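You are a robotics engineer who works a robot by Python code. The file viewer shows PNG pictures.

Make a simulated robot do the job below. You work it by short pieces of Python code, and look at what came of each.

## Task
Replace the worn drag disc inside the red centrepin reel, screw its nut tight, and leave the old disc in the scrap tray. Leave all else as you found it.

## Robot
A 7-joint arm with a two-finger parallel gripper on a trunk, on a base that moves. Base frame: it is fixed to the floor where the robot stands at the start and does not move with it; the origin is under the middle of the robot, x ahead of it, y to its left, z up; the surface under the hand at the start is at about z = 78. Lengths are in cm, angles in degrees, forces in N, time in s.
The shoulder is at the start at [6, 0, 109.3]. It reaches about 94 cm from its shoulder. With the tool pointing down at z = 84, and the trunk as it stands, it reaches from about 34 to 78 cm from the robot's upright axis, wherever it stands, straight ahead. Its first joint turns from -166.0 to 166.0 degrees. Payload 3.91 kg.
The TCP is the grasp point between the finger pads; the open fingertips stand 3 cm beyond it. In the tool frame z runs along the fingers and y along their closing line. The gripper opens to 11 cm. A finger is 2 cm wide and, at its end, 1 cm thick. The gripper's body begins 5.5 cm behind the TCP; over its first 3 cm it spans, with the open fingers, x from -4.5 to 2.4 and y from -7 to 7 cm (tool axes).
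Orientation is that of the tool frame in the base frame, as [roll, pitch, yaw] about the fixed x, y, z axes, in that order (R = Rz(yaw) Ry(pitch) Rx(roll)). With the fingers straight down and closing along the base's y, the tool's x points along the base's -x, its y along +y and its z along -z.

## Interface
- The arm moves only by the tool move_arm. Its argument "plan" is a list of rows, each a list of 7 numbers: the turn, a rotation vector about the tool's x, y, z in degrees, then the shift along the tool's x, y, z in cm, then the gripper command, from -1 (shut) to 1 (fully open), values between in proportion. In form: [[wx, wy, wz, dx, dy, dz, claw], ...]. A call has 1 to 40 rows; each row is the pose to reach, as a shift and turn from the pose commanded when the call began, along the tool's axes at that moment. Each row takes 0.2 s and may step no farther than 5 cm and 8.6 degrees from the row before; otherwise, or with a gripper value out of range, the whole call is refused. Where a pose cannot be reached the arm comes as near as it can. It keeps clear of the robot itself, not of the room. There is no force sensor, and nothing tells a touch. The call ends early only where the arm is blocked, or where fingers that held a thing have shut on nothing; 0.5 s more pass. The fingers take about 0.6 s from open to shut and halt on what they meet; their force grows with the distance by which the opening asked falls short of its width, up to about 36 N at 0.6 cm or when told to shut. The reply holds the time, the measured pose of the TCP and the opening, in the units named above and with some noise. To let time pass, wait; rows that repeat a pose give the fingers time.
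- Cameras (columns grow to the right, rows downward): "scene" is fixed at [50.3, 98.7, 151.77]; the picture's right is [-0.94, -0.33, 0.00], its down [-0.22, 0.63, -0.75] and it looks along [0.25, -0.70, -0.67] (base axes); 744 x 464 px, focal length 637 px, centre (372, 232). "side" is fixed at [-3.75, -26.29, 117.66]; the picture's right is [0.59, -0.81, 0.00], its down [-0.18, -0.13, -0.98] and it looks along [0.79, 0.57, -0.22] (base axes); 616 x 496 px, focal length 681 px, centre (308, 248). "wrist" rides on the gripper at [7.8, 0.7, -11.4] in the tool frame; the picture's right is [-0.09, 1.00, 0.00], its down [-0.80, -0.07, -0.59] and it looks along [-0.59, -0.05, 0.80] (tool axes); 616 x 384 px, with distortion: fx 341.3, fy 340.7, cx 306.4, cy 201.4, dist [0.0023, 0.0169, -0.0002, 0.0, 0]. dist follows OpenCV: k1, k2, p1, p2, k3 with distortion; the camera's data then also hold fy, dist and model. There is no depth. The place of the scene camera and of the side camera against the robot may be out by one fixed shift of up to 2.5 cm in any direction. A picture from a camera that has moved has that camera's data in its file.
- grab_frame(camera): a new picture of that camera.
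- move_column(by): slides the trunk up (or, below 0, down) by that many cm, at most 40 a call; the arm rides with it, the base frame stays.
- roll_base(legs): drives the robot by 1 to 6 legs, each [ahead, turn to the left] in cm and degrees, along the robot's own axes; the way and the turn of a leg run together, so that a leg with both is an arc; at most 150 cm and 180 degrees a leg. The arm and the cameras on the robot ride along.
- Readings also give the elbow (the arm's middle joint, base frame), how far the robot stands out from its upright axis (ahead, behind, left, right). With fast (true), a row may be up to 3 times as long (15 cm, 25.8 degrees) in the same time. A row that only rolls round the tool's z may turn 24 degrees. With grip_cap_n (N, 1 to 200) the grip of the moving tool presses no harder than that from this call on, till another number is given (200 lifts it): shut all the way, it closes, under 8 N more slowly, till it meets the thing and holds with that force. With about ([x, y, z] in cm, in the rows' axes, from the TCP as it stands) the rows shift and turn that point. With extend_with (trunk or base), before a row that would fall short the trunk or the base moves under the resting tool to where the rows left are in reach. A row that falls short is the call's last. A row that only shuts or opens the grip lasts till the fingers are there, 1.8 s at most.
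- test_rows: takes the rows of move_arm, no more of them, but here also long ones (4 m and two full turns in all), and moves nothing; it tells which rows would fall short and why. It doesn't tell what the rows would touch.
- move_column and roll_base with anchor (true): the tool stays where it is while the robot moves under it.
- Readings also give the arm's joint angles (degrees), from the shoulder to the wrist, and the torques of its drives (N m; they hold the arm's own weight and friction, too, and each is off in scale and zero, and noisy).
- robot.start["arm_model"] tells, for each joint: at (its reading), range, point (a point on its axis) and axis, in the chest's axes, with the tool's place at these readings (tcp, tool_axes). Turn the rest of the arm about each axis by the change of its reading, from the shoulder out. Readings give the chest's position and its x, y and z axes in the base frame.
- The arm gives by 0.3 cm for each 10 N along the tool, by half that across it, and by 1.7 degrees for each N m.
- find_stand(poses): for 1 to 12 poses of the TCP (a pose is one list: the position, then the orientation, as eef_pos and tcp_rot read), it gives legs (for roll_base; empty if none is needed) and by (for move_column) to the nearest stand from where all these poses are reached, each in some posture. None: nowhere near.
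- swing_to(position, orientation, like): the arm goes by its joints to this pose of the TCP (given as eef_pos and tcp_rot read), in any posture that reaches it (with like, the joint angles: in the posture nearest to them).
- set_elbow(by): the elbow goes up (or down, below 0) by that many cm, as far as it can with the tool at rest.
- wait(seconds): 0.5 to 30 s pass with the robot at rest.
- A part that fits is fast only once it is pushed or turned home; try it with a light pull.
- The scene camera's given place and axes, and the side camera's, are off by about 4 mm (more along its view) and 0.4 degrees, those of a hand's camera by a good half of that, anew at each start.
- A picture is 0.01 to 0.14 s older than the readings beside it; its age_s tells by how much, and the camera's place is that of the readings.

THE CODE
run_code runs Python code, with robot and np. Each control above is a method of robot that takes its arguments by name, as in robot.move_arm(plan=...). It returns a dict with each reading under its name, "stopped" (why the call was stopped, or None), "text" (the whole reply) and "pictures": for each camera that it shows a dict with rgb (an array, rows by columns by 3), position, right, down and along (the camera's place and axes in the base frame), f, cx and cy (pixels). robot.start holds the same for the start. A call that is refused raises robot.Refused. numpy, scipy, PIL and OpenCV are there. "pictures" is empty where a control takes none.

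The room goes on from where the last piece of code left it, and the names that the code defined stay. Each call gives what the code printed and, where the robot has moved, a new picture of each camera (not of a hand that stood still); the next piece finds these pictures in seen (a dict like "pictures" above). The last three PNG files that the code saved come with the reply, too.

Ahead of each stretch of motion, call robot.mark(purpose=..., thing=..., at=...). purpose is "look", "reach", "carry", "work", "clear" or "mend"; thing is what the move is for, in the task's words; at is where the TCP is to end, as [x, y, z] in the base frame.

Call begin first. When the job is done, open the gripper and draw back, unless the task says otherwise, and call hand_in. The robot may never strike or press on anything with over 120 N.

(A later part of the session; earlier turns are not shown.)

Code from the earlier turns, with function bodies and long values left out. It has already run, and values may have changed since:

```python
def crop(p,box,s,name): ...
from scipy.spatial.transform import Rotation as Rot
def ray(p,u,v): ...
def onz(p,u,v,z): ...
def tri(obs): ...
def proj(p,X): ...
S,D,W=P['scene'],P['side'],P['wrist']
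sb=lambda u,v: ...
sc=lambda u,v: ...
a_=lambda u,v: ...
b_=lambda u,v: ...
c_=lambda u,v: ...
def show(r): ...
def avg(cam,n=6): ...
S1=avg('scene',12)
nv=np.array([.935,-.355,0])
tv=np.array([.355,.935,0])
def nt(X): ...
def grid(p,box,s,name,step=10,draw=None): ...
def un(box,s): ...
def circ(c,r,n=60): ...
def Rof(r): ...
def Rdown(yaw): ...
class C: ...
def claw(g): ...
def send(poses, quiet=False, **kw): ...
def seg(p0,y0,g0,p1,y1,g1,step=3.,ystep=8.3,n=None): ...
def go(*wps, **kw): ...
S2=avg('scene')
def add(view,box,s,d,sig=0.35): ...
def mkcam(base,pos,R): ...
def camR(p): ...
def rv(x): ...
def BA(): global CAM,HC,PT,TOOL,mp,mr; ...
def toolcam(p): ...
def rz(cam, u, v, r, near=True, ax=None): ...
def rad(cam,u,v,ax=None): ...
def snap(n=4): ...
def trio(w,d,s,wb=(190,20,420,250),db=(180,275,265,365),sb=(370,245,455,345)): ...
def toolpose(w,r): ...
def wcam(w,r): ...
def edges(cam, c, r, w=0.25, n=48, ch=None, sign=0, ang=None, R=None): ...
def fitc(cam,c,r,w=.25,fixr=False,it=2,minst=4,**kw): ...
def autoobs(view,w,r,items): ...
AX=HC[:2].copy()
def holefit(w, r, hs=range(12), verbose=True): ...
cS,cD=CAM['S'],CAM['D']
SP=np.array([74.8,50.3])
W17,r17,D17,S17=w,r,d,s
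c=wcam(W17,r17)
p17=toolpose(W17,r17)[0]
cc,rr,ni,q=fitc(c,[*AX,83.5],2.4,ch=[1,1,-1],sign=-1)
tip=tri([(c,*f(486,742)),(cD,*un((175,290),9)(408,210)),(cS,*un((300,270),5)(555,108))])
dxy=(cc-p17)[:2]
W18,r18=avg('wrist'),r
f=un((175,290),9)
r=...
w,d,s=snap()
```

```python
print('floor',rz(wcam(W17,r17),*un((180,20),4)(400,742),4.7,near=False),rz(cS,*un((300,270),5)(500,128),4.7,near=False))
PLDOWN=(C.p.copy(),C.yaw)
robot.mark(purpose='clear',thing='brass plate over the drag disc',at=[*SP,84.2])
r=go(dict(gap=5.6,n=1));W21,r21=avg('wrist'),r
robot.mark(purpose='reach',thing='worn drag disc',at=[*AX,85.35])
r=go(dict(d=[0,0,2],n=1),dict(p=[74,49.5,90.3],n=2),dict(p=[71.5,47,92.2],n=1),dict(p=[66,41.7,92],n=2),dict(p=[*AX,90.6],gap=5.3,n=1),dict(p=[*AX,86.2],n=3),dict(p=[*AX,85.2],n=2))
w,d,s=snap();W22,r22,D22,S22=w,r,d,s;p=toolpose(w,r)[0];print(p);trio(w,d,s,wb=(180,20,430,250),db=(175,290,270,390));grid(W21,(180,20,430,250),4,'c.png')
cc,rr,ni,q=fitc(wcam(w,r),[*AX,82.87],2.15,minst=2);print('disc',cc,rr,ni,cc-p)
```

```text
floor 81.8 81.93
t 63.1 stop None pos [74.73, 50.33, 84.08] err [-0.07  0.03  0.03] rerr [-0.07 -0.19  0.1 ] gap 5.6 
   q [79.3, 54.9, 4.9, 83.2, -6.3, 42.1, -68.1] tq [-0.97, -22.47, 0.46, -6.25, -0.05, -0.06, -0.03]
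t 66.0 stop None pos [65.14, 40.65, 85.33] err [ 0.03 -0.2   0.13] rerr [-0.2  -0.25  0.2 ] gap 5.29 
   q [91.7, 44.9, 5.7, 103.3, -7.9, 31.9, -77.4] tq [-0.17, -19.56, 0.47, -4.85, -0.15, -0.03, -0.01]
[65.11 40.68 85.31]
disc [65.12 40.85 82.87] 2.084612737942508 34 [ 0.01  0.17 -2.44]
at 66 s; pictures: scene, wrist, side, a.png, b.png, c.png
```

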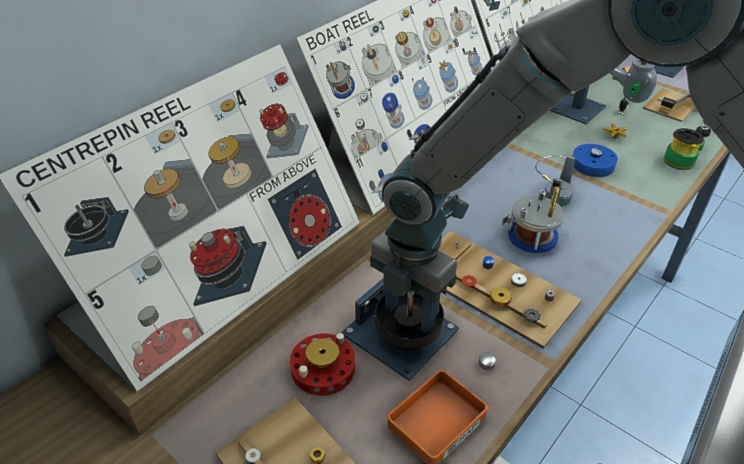

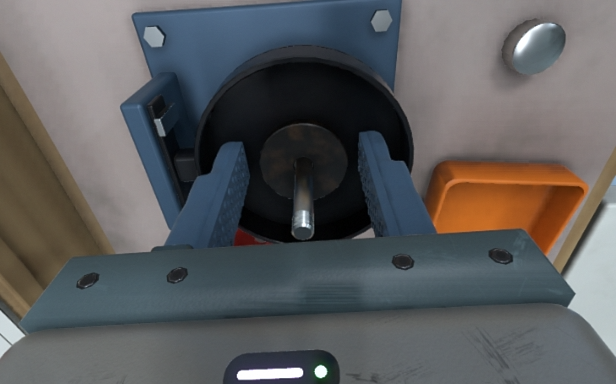

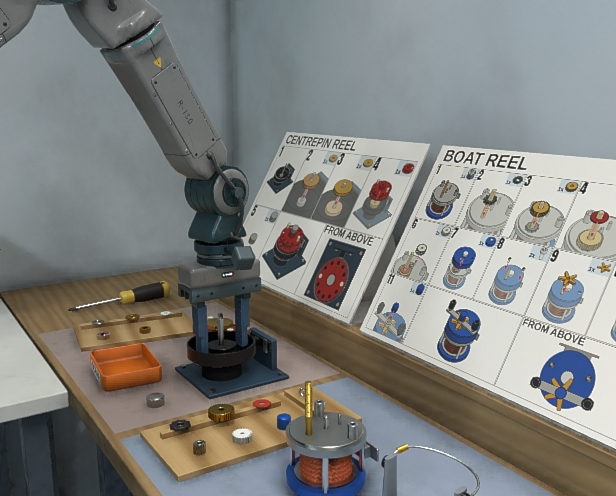

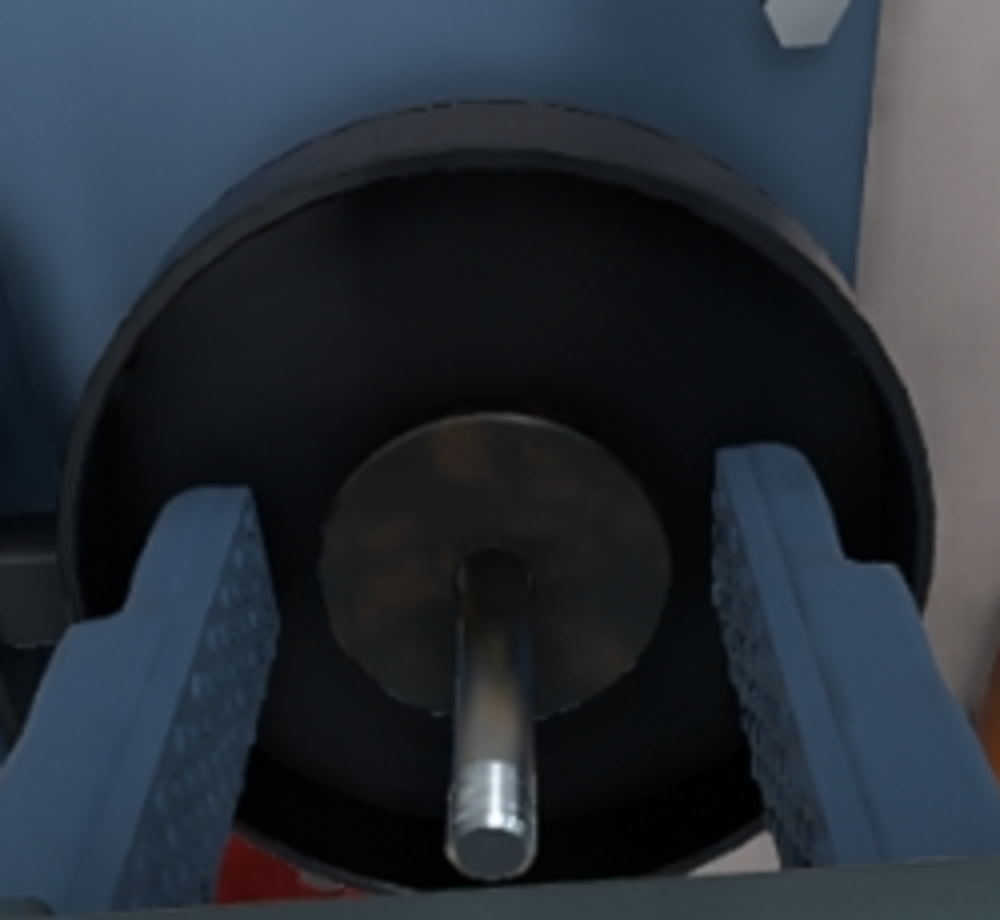

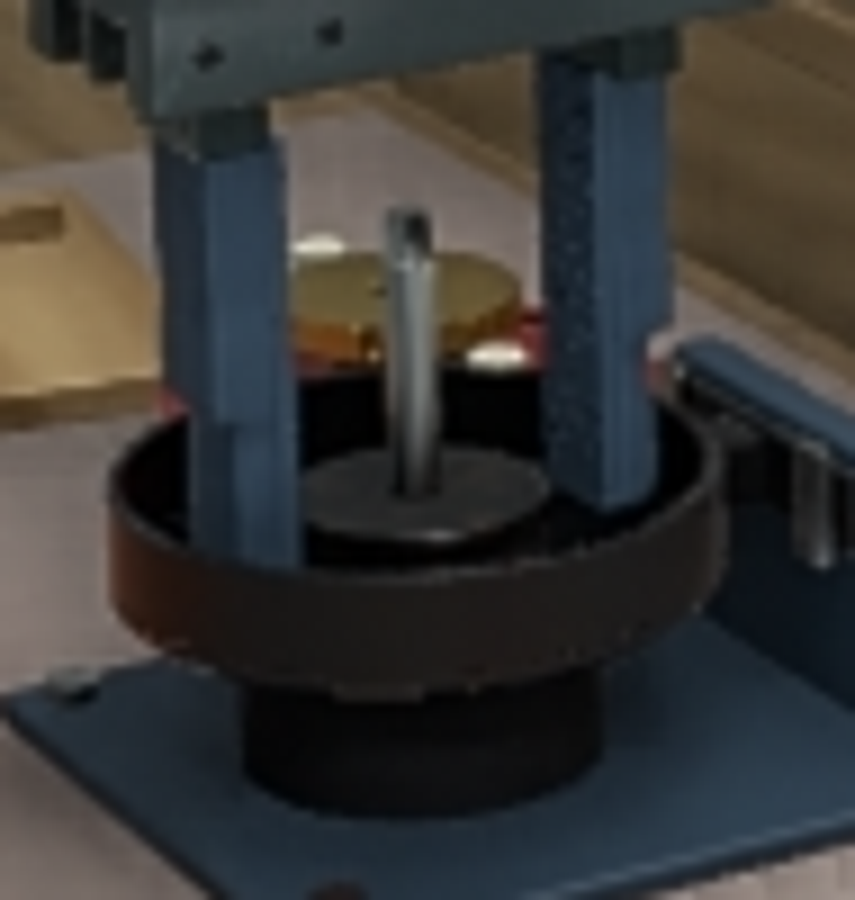

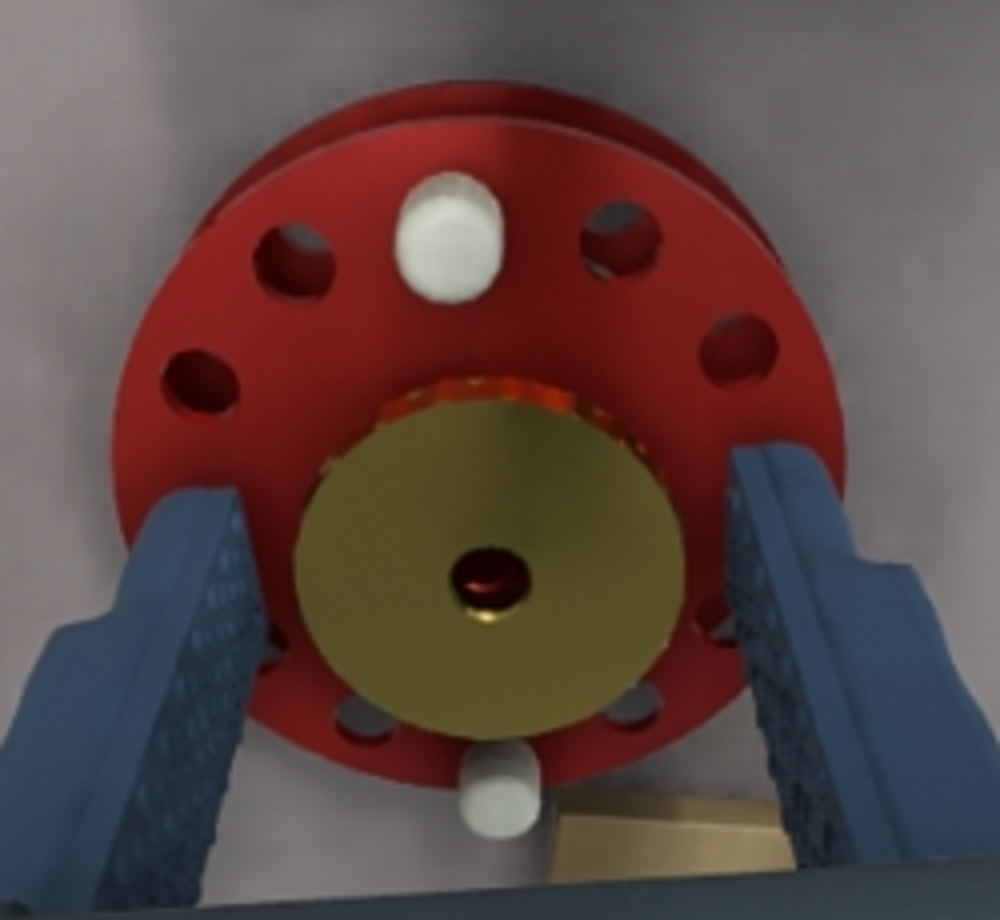

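```python
robot.mark(purpose='reach',thing='worn drag disc',at=[*AX,85.35])
r=go(dict(d=[0,.13,.03],gap=4.7,n=1),dict(gap=0,n=1));W23,r23=avg('wrist'),r;print(toolpose(W23,r)[0])
DCMD=C.p.copy()
if 3.7<r['finger_gap']<4.3:
    robot.mark(purpose='carry',thing='worn drag disc',at=[*AX,91])
    r=go(dict(d=[0,0,1],n=2),dict(d=[0,0,4.8],n=4))
w,d,s=snap();W24,r24,D24,S24=w,r,d,s;print(toolpose(w,r)[0]);trio(w,d,s,wb=(180,20,430,250),db=(175,290,270,390),sb=(365,255,455,355))
```

```text
t 67.1 stop None pos [65.11, 40.84, 85.31] err [-0.   -0.14  0.08] rerr [-0.28  0.1   0.1 ] gap 3.92 
   q [91.4, 45.0, 5.6, 103.2, -7.9, 32.3, -77.1] tq [-1.58, -20.13, 1.62, -6.02, 0.12, -0.73, 0.05]
[65.13 40.84 85.31]
t 68.8 stop None pos [65.26, 40.88, 91.28] err [ 0.15 -0.1   0.25] rerr [-0.29 -0.21  0.1 ] gap 3.92 
   q [92.2, 38.4, 6.7, 103.2, -6.9, 38.5, -77.9] tq [-1.31, -18.55, 0.65, -5.87, 0.05, 0.21, 0.02]
[65.32 40.89 91.22]
at 69 s; pictures: scene, wrist, side, a.png, b.png, c.png
```

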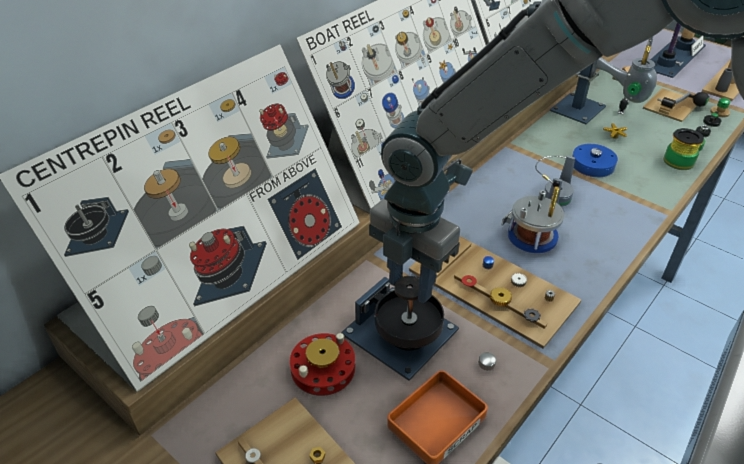

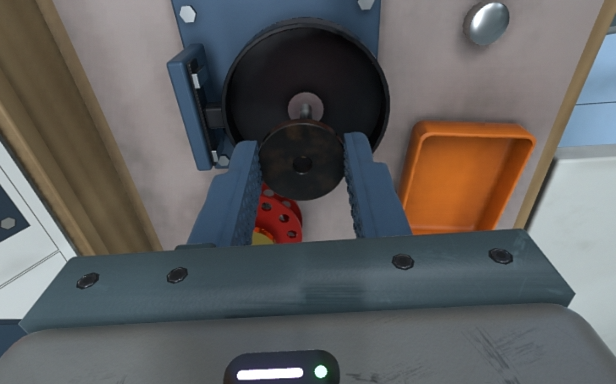

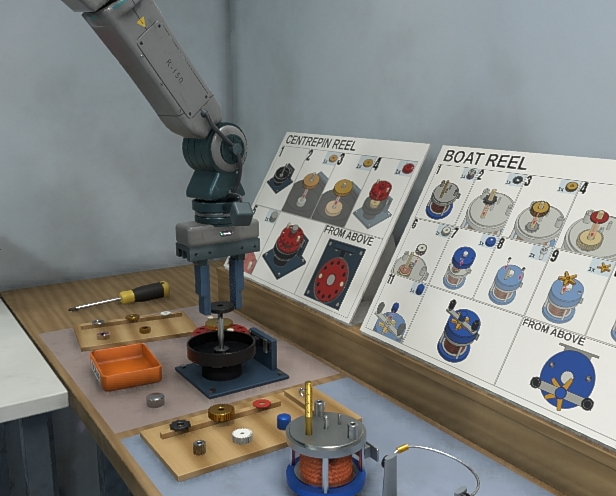

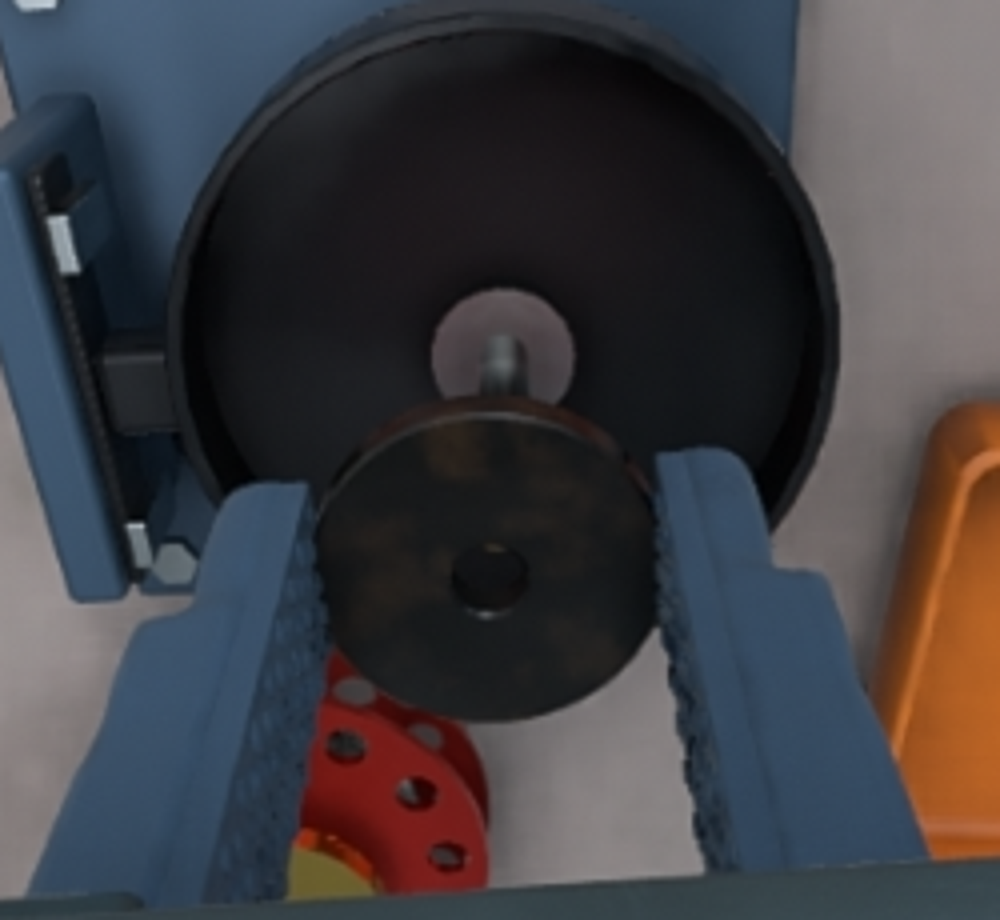

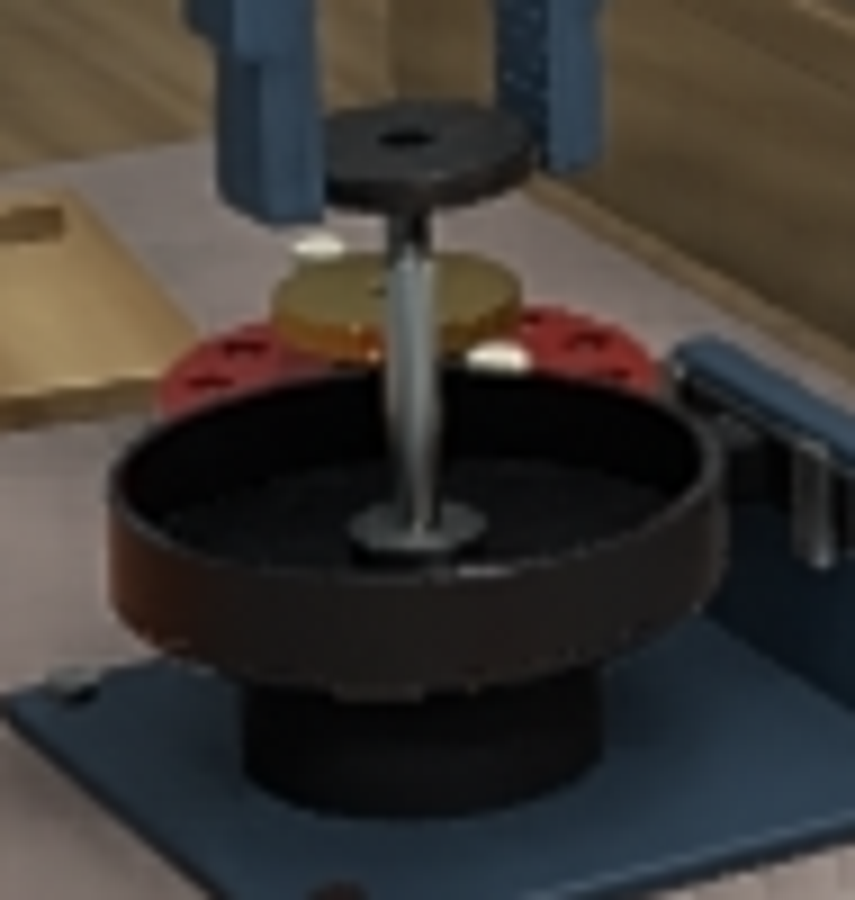

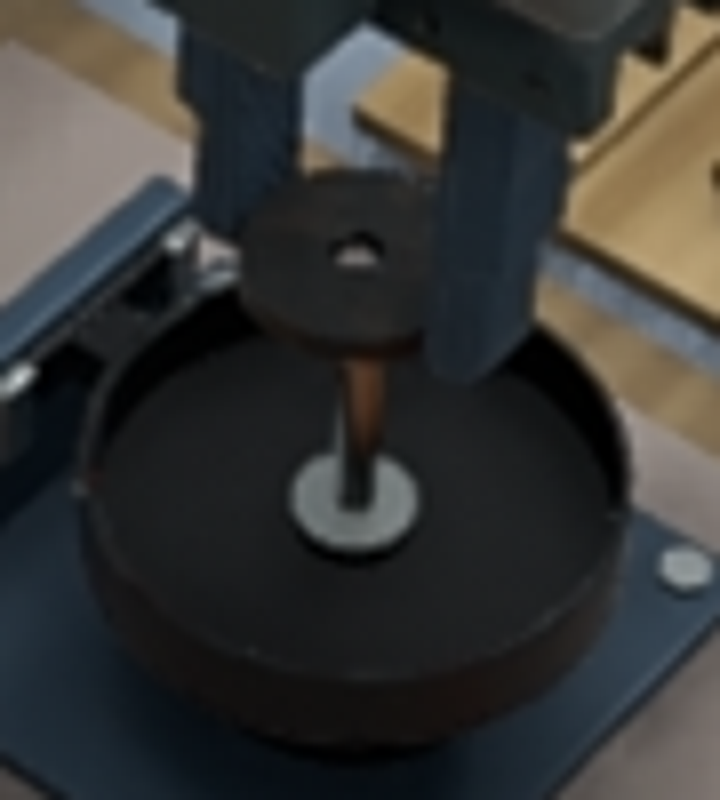

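```python
TR=np.array([57.4,53.2])
robot.mark(purpose='carry',thing='old disc to the scrap tray',at=[*TR,81.35])
r=go(dict(d=[-.5,.8,.6],yaw=255,n=1),dict(p=[58.8,51,90.5],yaw=279,n=3),dict(p=[*TR,87.5],yaw=287,n=1),dict(p=[*TR,83],yaw=303,n=2),dict(p=[*TR,81.2],n=2))
w,d,s=snap();W25,r25=w,r;print(toolpose(w,r)[0]);trio(w,d,s,wb=(140,0,470,250),db=(80,300,270,410),sb=(365,280,510,464))
```

```text
t 71.0 stop None pos [57.37, 53.05, 81.4] err [-0.03 -0.15  0.2 ] rerr [-0.08 -0.05  0.3 ] gap 3.92 
   q [83.0, 43.8, 11.5, 120.6, -26.8, 17.9, -98.4] tq [-0.43, -14.81, 1.38, -2.55, 0.03, -0.02, -0.06]
[57.48 53.1  81.35]
at 71 s; pictures: scene, wrist, side, a.png, b.png, c.png
```

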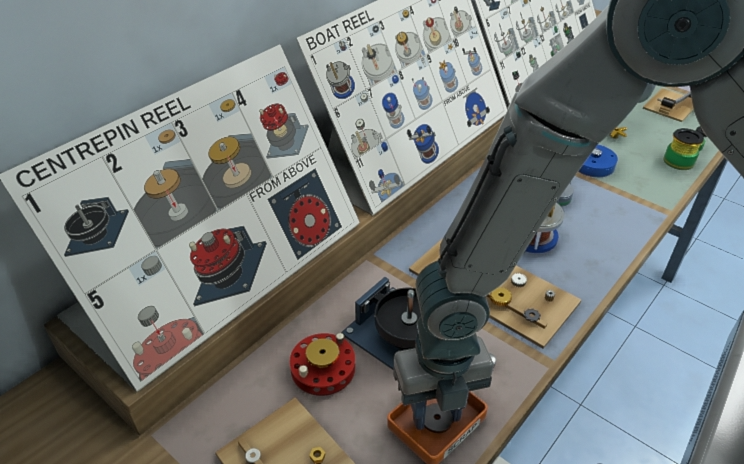

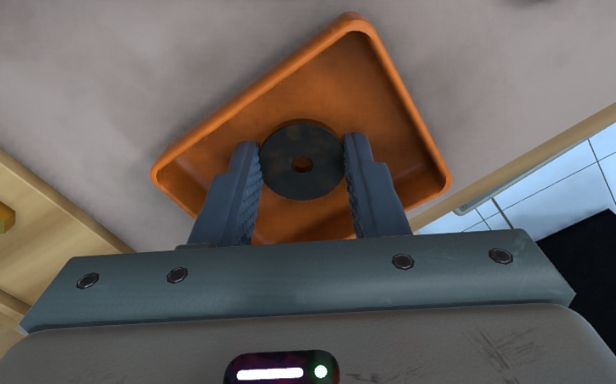

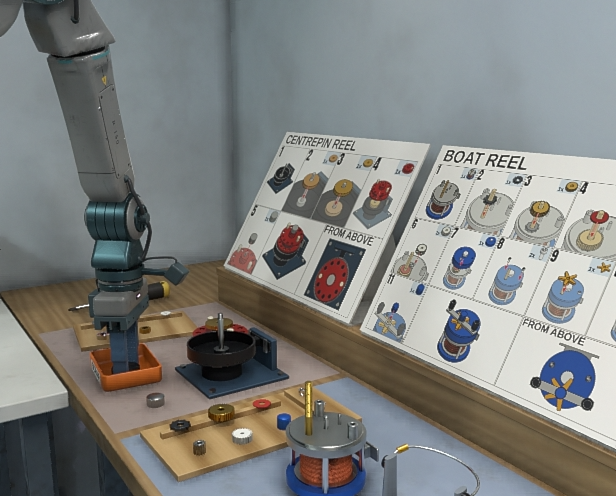

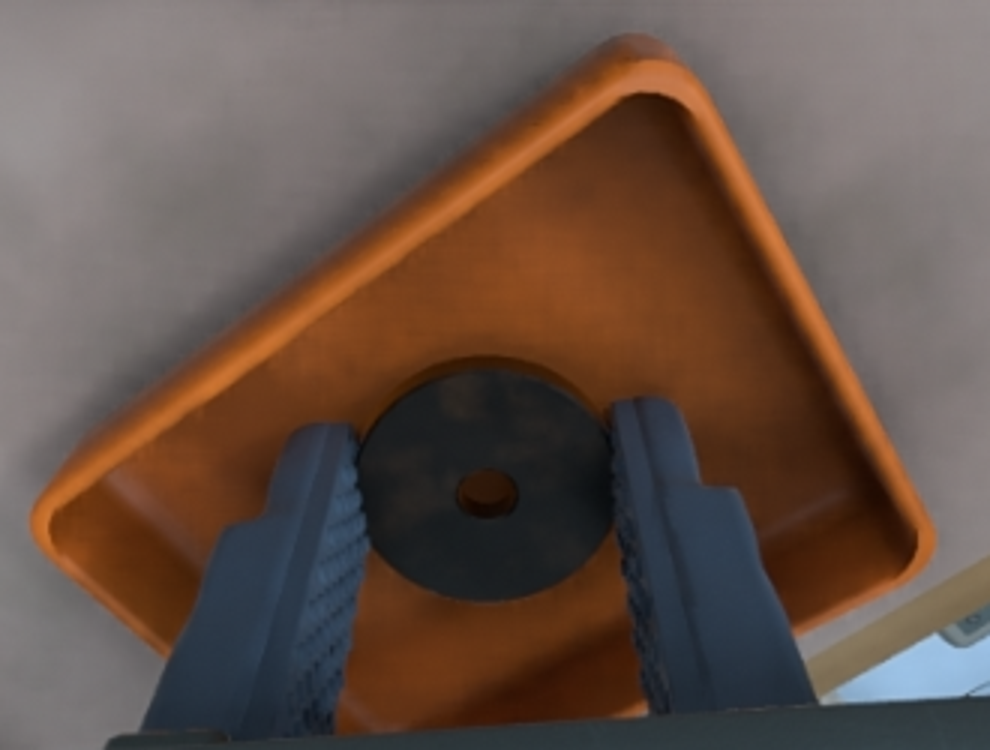

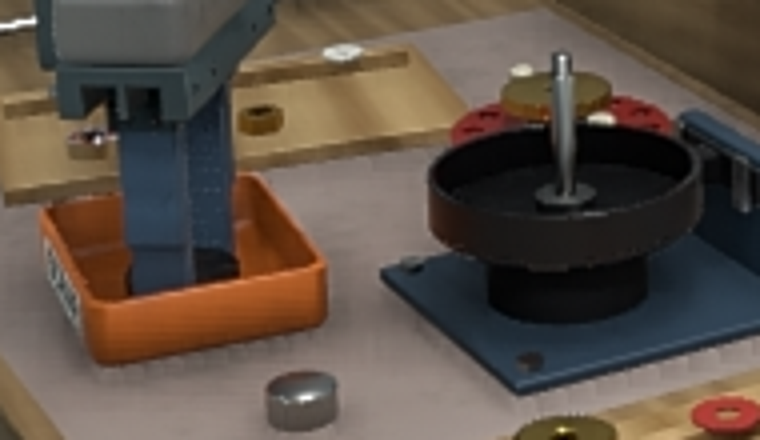

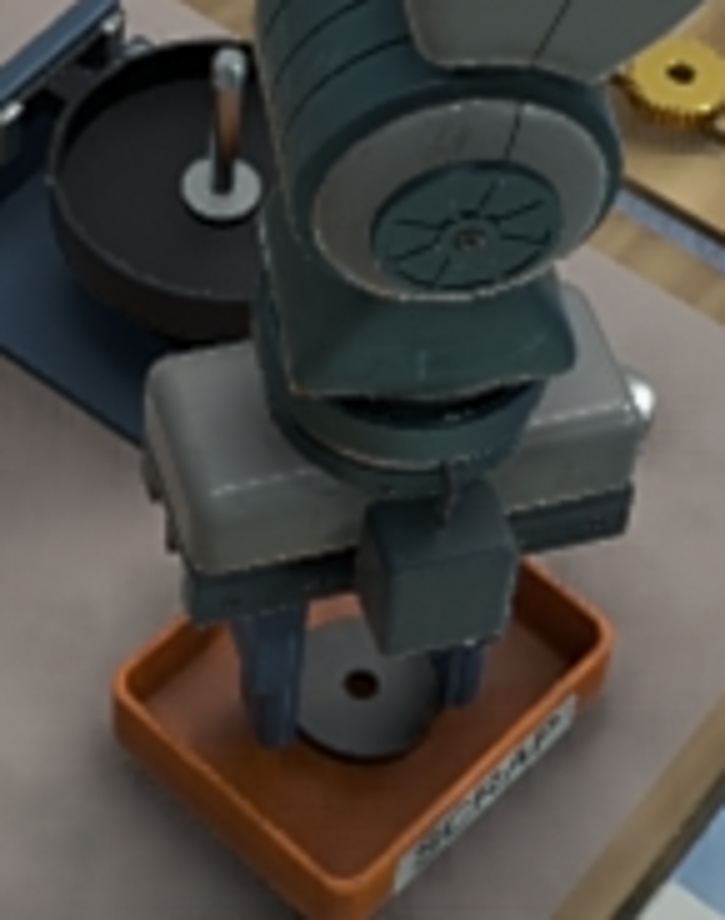

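```python
from scipy.spatial.transform import Slerp
def lin(p0,R0,g0,p1,R1,g1,step=4.,n=None):
    p0=np.array(p0,float);p1=np.array(p1,float)
    n=n or int(np.ceil(max(np.linalg.norm(p1-p0)/step,np.degrees((R0.inv()*R1).magnitude())/8.3,1)))
    sl=Slerp([0,1],Rot.concatenate([R0,R1]));return [(p0+(p1-p0)*k/n,sl(k/n),g0+(g1-g0)*k/n) for k in range(1,n+1)]
def rowsof(poses): return [[*map(float,(C.R.inv()*R).as_rotvec(degrees=True)),*map(float,C.R.inv().apply(np.array(p)-C.p)),claw(g)] for p,R,g in poses]
robot.mark(purpose='clear',thing='old disc in the scrap tray',at=[*TR,81.35])
r=go(dict(gap=5.2,n=1))
p1=C.p+[0,0,4];RL=Rdown(312)*rv([0,-27,0]);pL=[53,64,107]
poses=lin(C.p,C.R,5.2,p1,C.R,5.2,n=2)+lin(p1,C.R,5.2,pL,RL,5.6)
print(robot.test_rows(plan=rowsof(poses))['text'])
robot.mark(purpose='look',thing='new drag disc',at=pL)
r=send(poses);C.yaw=312
W26,r26=avg('wrist',6),r;grid(W26,(0,0,616,300),2,'a.png')
```

```text
t 71.6 stop None pos [57.39, 53.06, 81.4] err [-0.01 -0.14  0.2 ] rerr [ 0.  -0.   0.3] gap 5.17 
   q [83.1, 43.8, 11.6, 120.6, -26.8, 18.0, -98.4] tq [0.22, -15.65, 1.1, -2.47, -0.04, -0.22, -0.09]
every row is in reach
t 73.9 stop None pos [52.74, 63.96, 107.03] err [-0.26 -0.04  0.03] rerr [-0.05  0.2   0.19] gap 5.53 
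   q [106.2, 22.2, 46.3, 112.7, 8.3, 65.4, -122.9] tq [-1.17, -11.5, 2.84, -6.24, 0.33, 0.53, -0.01]
at 74 s; pictures: scene, wrist, side, a.png
```

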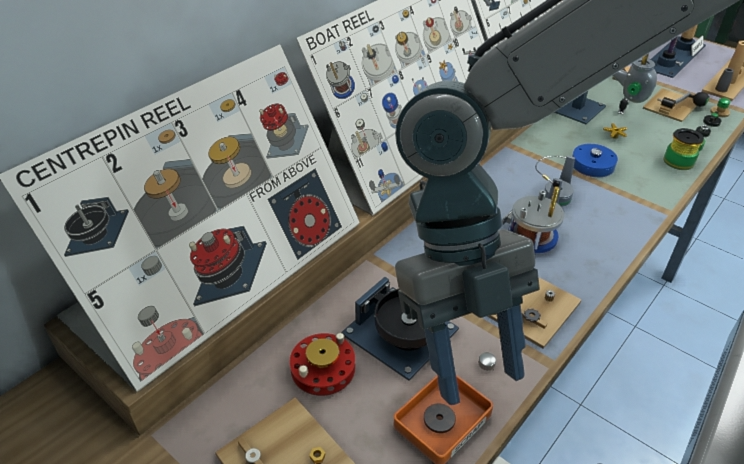

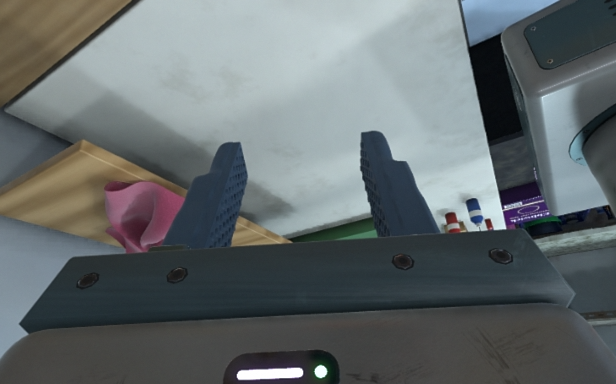

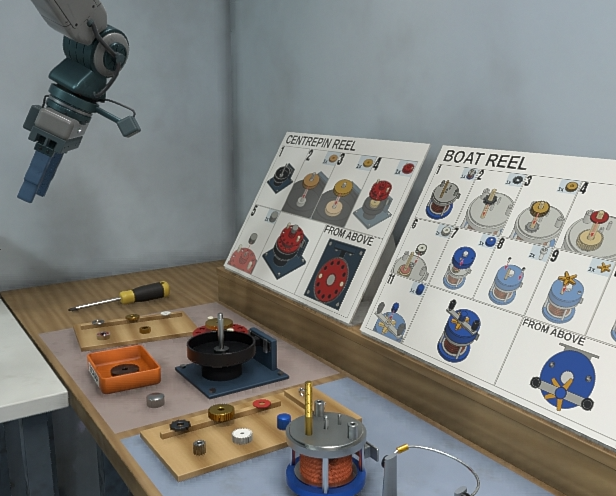

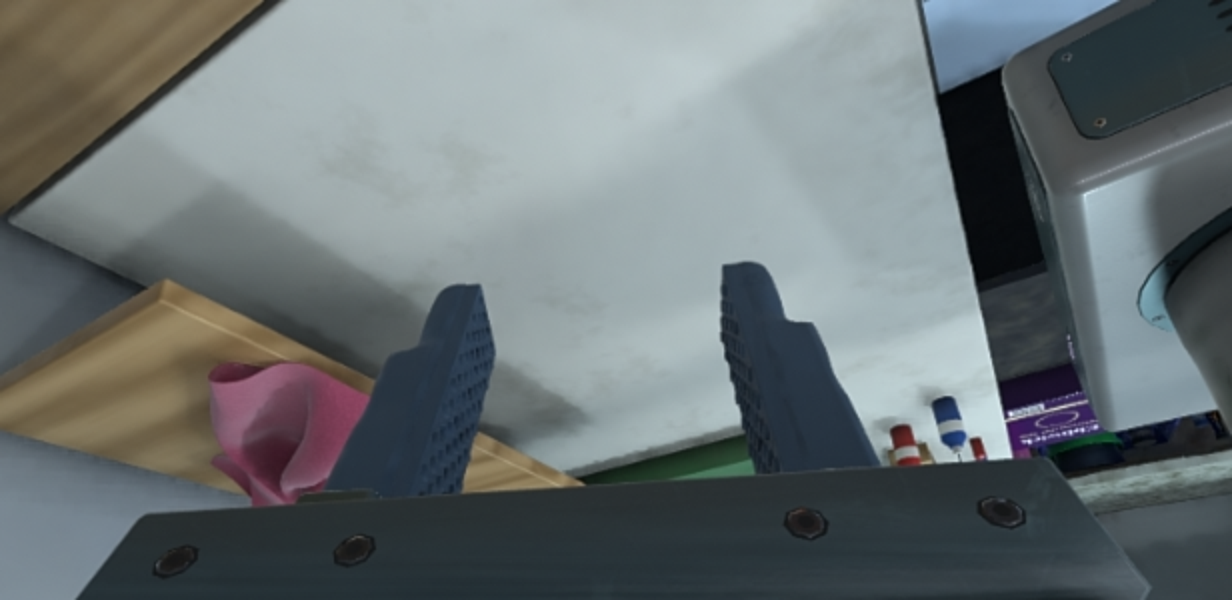

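```python
W26=avg('wrist',12);c=wcam(W26,r26)
grid(W26,(420,170,616,260),7,'a.png')
for uv in[(452,212),(471,199),(462,222),(490,219),(290,237),(372,215),(4,110),(470,47),(502,228)]:
    X=onz(c,*uv,77.7);print(uv,X,nt(X))
S26=avg('scene',16);grid(S26,(540,20,744,190),6,'b.png')
grid(W,(0,0,308,260),4,'c.png')
```

```text
(452, 212) [-21.26  94.29  77.7 ] [-53.35  80.61  77.7 ]
(471, 199) [-18.16  87.33  77.7 ] [-47.98  75.2   77.7 ]
(462, 222) [-30.19  96.59  77.7 ] [-62.52  79.59  77.7 ]
(490, 219) [-35.11  91.03  77.7 ] [-65.14  72.65  77.7 ]
(290, 237) [  4.62 131.49  77.7 ] [-42.36 124.59  77.7 ]
(372, 215) [ -4.42 107.14  77.7 ] [-42.17  98.61  77.7 ]
(4, 110) [ 69.92 110.55  77.7 ] [ 26.13 128.19  77.7 ]
(470, 47) [24.3  64.28 77.7 ] [-0.1  68.73 77.7 ]
(502, 228) [-45.37  92.49  77.7 ] [-75.26  70.37  77.7 ]
at 74 s; pictures: a.png, b.png, c.png
```

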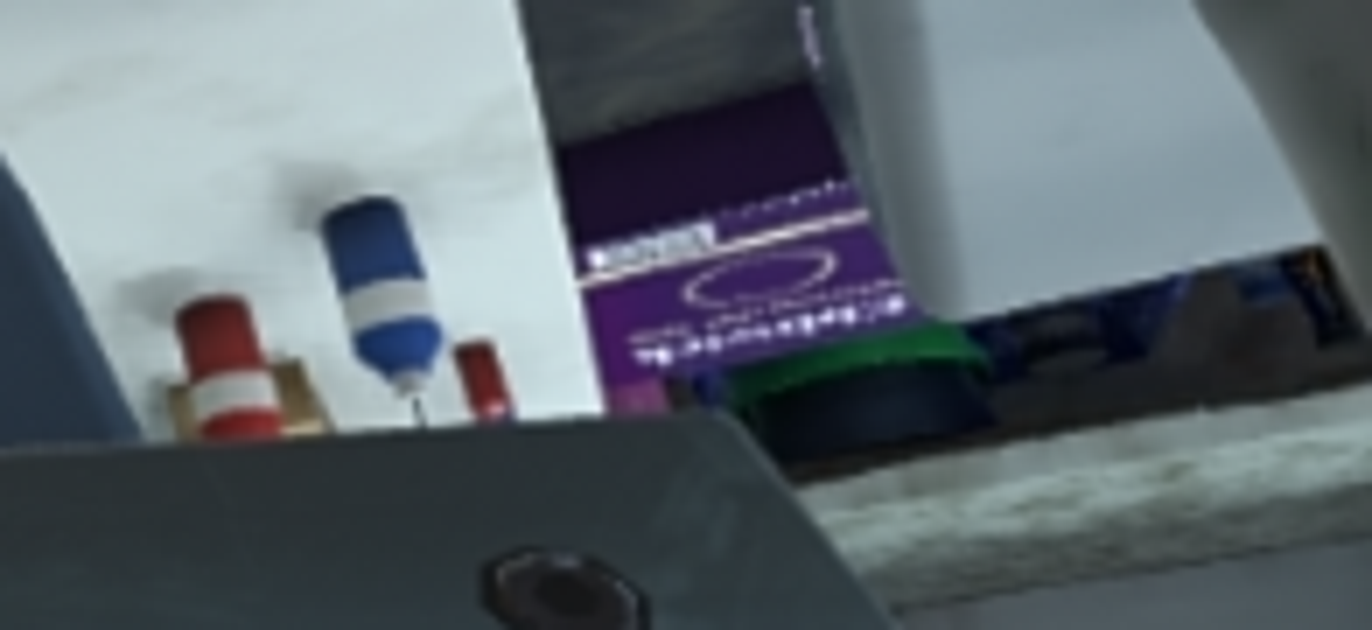

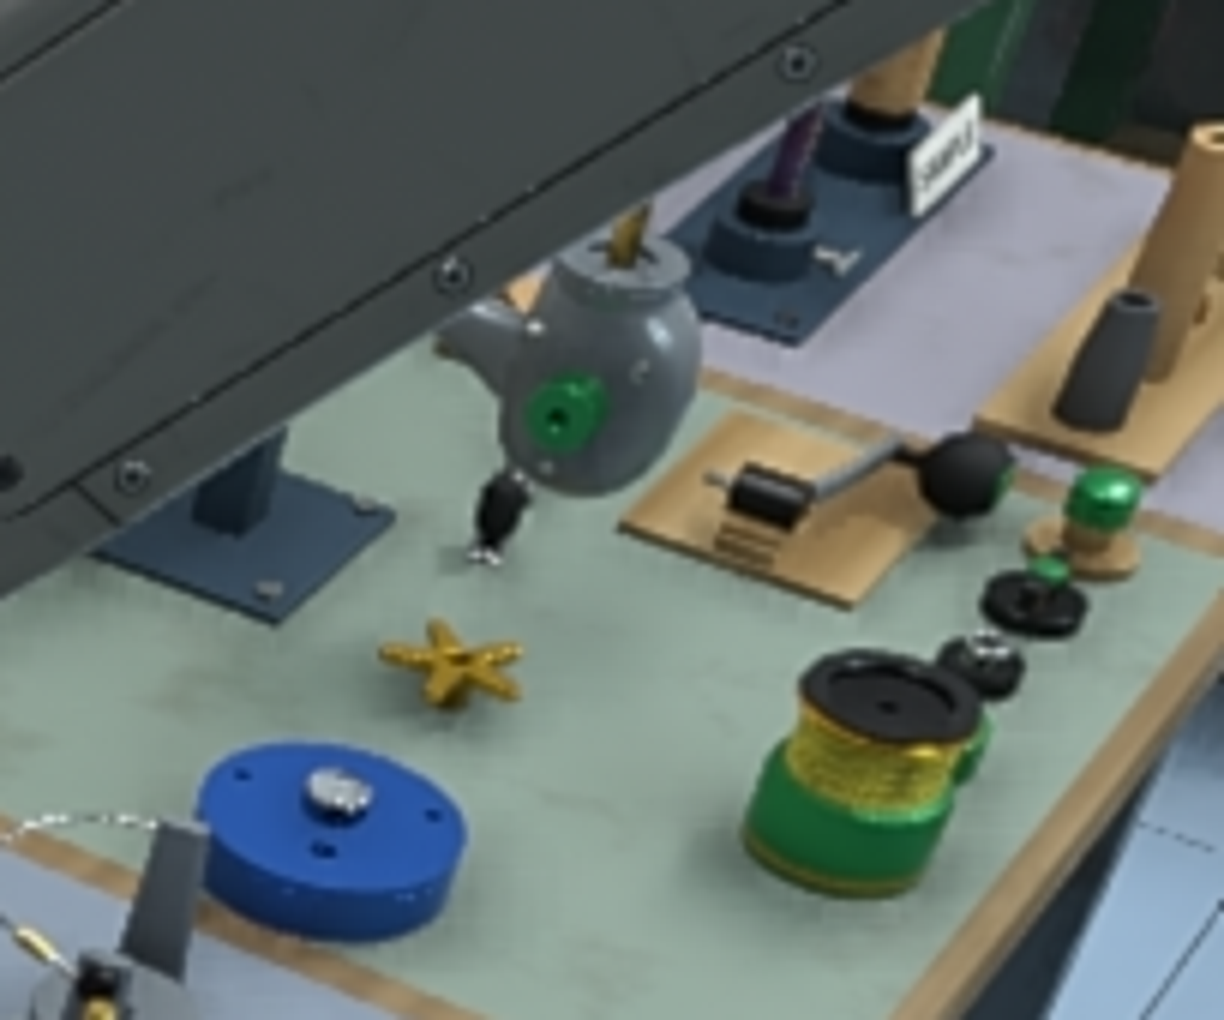

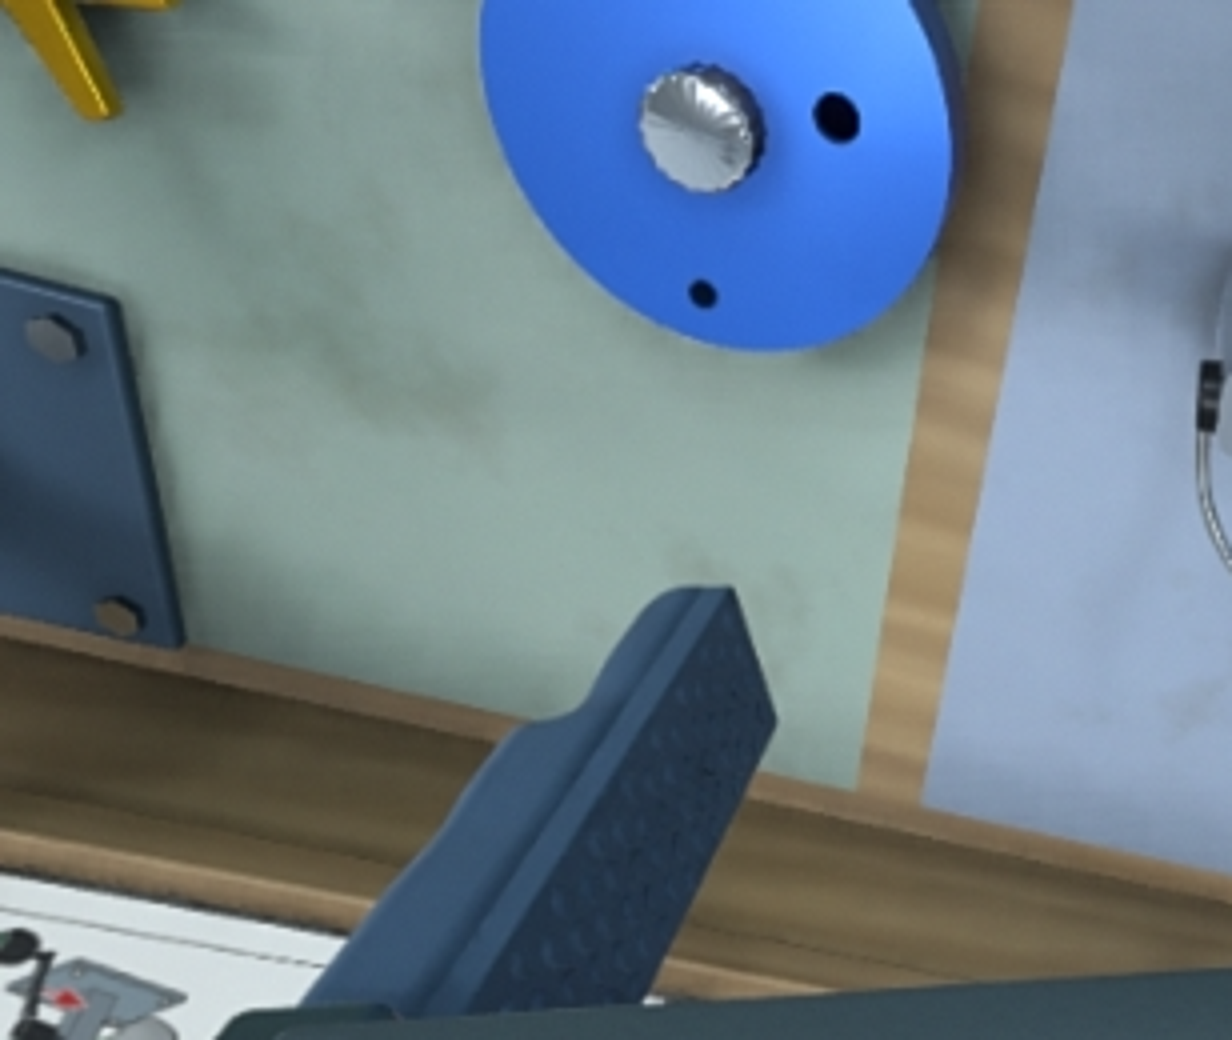

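```python
for z in(79.5,): 
    X=onz(cS,630.5,69.3,z);print(X,nt(X))
grid(S1,(590,40,660,100),16,'a.png',draw=[(proj(cS,circ(X,2.08)),(0,255,0))])
f=un((540,20),6)
for n,uv in[('plate',(275,622)),('plate',(395,515)),('plate',(92,552)),('post',(232,525)),('hboard',(620,527)),('hboard',(850,603)),('hboard',(730,410)),('small board',(435,347)),('rod',(765,255)),('rodplate',(795,343)),('knob',(485,558)),('star',(450,700))]:
    Y=onz(cS,*f(*uv),78.1);print(n,Y,nt(Y))
o,d=ray(cS,657,15)
for z in(96,100,104,108): Y=o+d*(z-o[2])/d[2];print('shaft top if',nt(Y))
grid(S2,(560,0,744,120),7,'b.png')
print(S1['rgb'][68:71,626:629].reshape(-1,3).mean(0),'board',S1['rgb'][110:113,682:686].reshape(-1,3).mean(0),'cork top',S1['rgb'][42:44,739:741].reshape(-1,3).mean(0))
```

```text
[ 37.74 -54.26  79.5 ] [ 54.55 -37.34  79.5 ]
plate [ 45.67 -28.12  78.1 ] [ 52.69 -10.08  78.1 ]
plate [ 42.1  -37.33  78.1 ] [ 52.62 -19.96  78.1 ]
plate [ 52.55 -30.82  78.1 ] [ 60.08 -10.17  78.1 ]
post [ 47.83 -34.54  78.1 ] [ 56.98 -15.31  78.1 ]
hboard [ 34.07 -39.24  78.1 ] [ 45.78 -24.6   78.1 ]
hboard [ 25.98 -36.43  78.1 ] [ 37.22 -24.84  78.1 ]
hboard [ 30.25 -49.97  78.1 ] [ 46.02 -35.98  78.1 ]
small board [ 41.52 -51.41  78.1 ] [ 57.07 -33.33  78.1 ]
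rod [ 28.99 -64.26  78.1 ] [ 49.92 -49.79  78.1 ]
rodplate [ 27.83 -56.6   78.1 ] [ 46.11 -43.04  78.1 ]
knob [ 38.73 -35.25  78.1 ] [ 48.73 -19.21  78.1 ]
star [ 39.37 -24.92  78.1 ] [45.66 -9.33 78.1 ]
shaft top if [ 50.66 -31.29  96.  ]
shaft top if [ 47.9  -21.21 100.  ]
shaft top if [ 45.14 -11.13 104.  ]
shaft top if [ 42.38  -1.05 108.  ]
[199.56 172.   131.56] board [163.17 137.08  91.92] cork top [204.75 178.   137.25]
at 74 s; pictures: a.png, b.png
```

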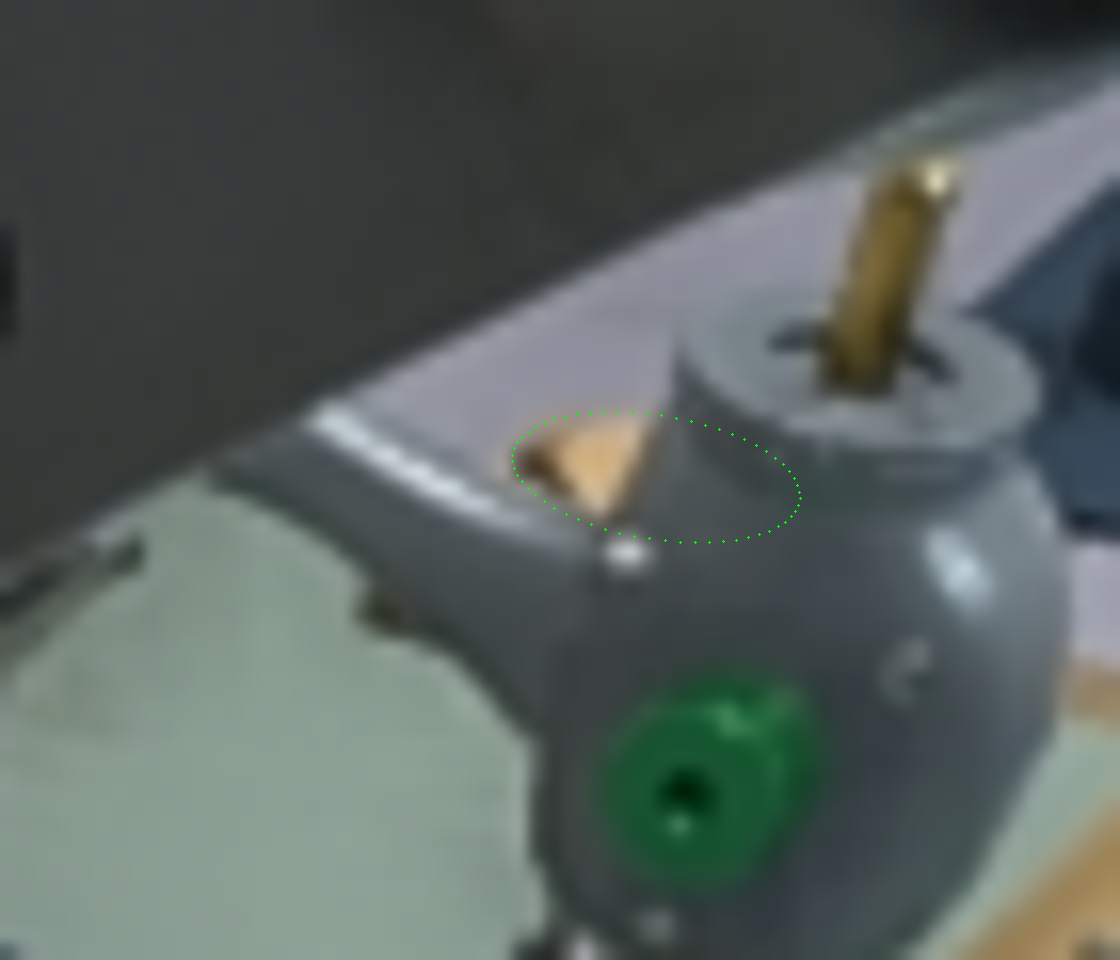

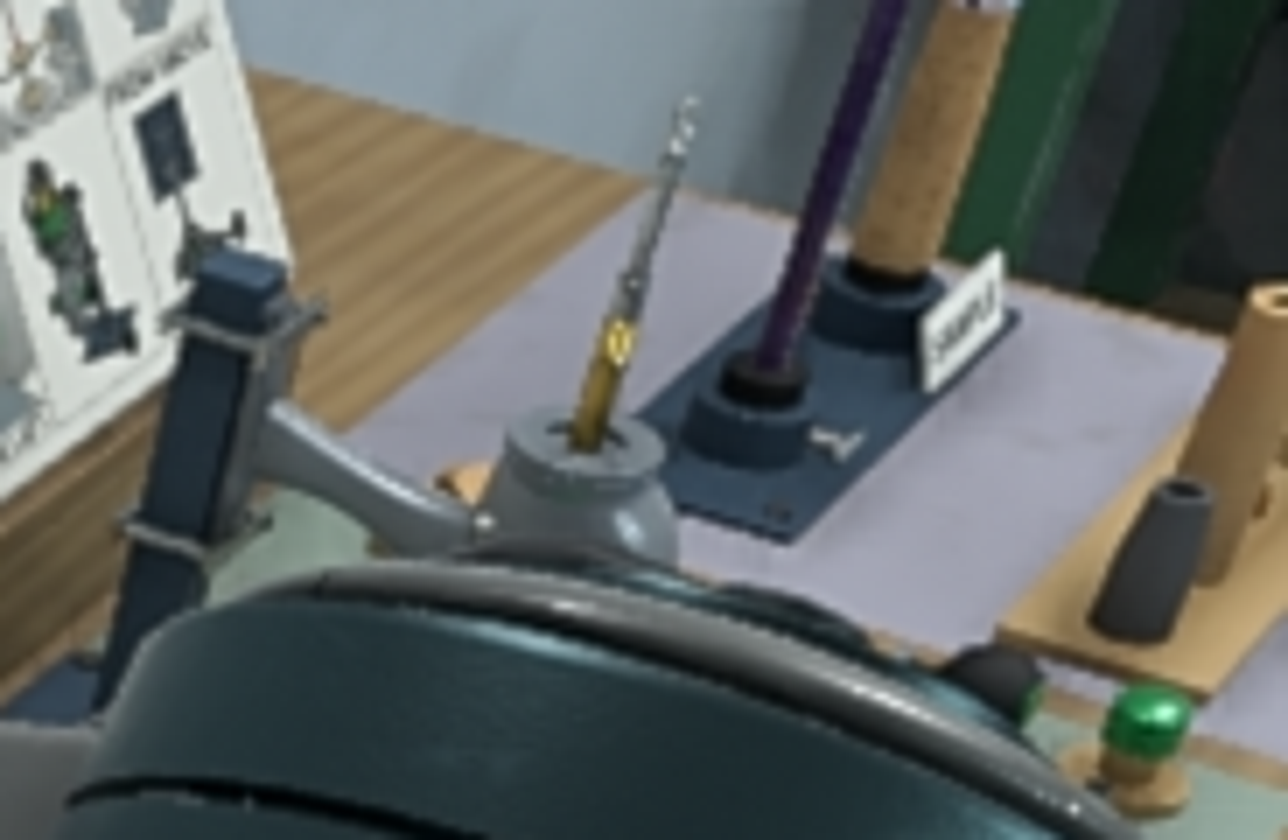

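```python
def fromnt(n,t,z): return n*nv+t*tv+np.array([0,0,z])
RB0=r26
robot.mark(purpose='reach',thing='new drag disc',at=list(map(float,fromnt(43,-35,102))))
r=robot.roll_base(legs=[[-68,0]]);print(r['text'])
w=avg('wrist');p,R=toolpose(w,r);print(nt(p))
dR=Rot.from_matrix(np.array(r['chest axes']))*Rot.from_matrix(np.array(r26['chest axes'])).inv()
print(dR.as_rotvec(degrees=True),(R*C.R.inv()).as_rotvec(degrees=True))
r27,W27=r,w
```

```text
clock: 77.7
eef_pos: [34.17, -0.45, 106.99]
tcp_rot: [179.7, 26.8, -47.1]
finger_gap: 5.53
joint angles: [106.1, 22.2, 46.2, 112.7, 8.2, 65.3, -122.9]
joint torques: [-1.02, -11.55, 2.64, -6.07, 0.25, 0.55, 0.06]
elbow: [12.65, -18.76, 143.53]
trunk travel left (down, up): [-53.8, 7.2]
robot x, y, heading: [-4.63, -18.14, 74.8]
stands out: [31.9, 25.5, 26.7, 47.0]
chest position: [-4.81, -18.02, 109.22]
chest axes: [[0.2661, 0.964, -0.0006], [-0.964, 0.2661, 0.0001], [0.0002, 0.0005, 1.0]]
[ 32.16  11.67 106.98]
[ 0.02 -0.04 -0.75] [-0.19  0.07  0.97]
at 78 s; pictures: scene, wrist, side
```

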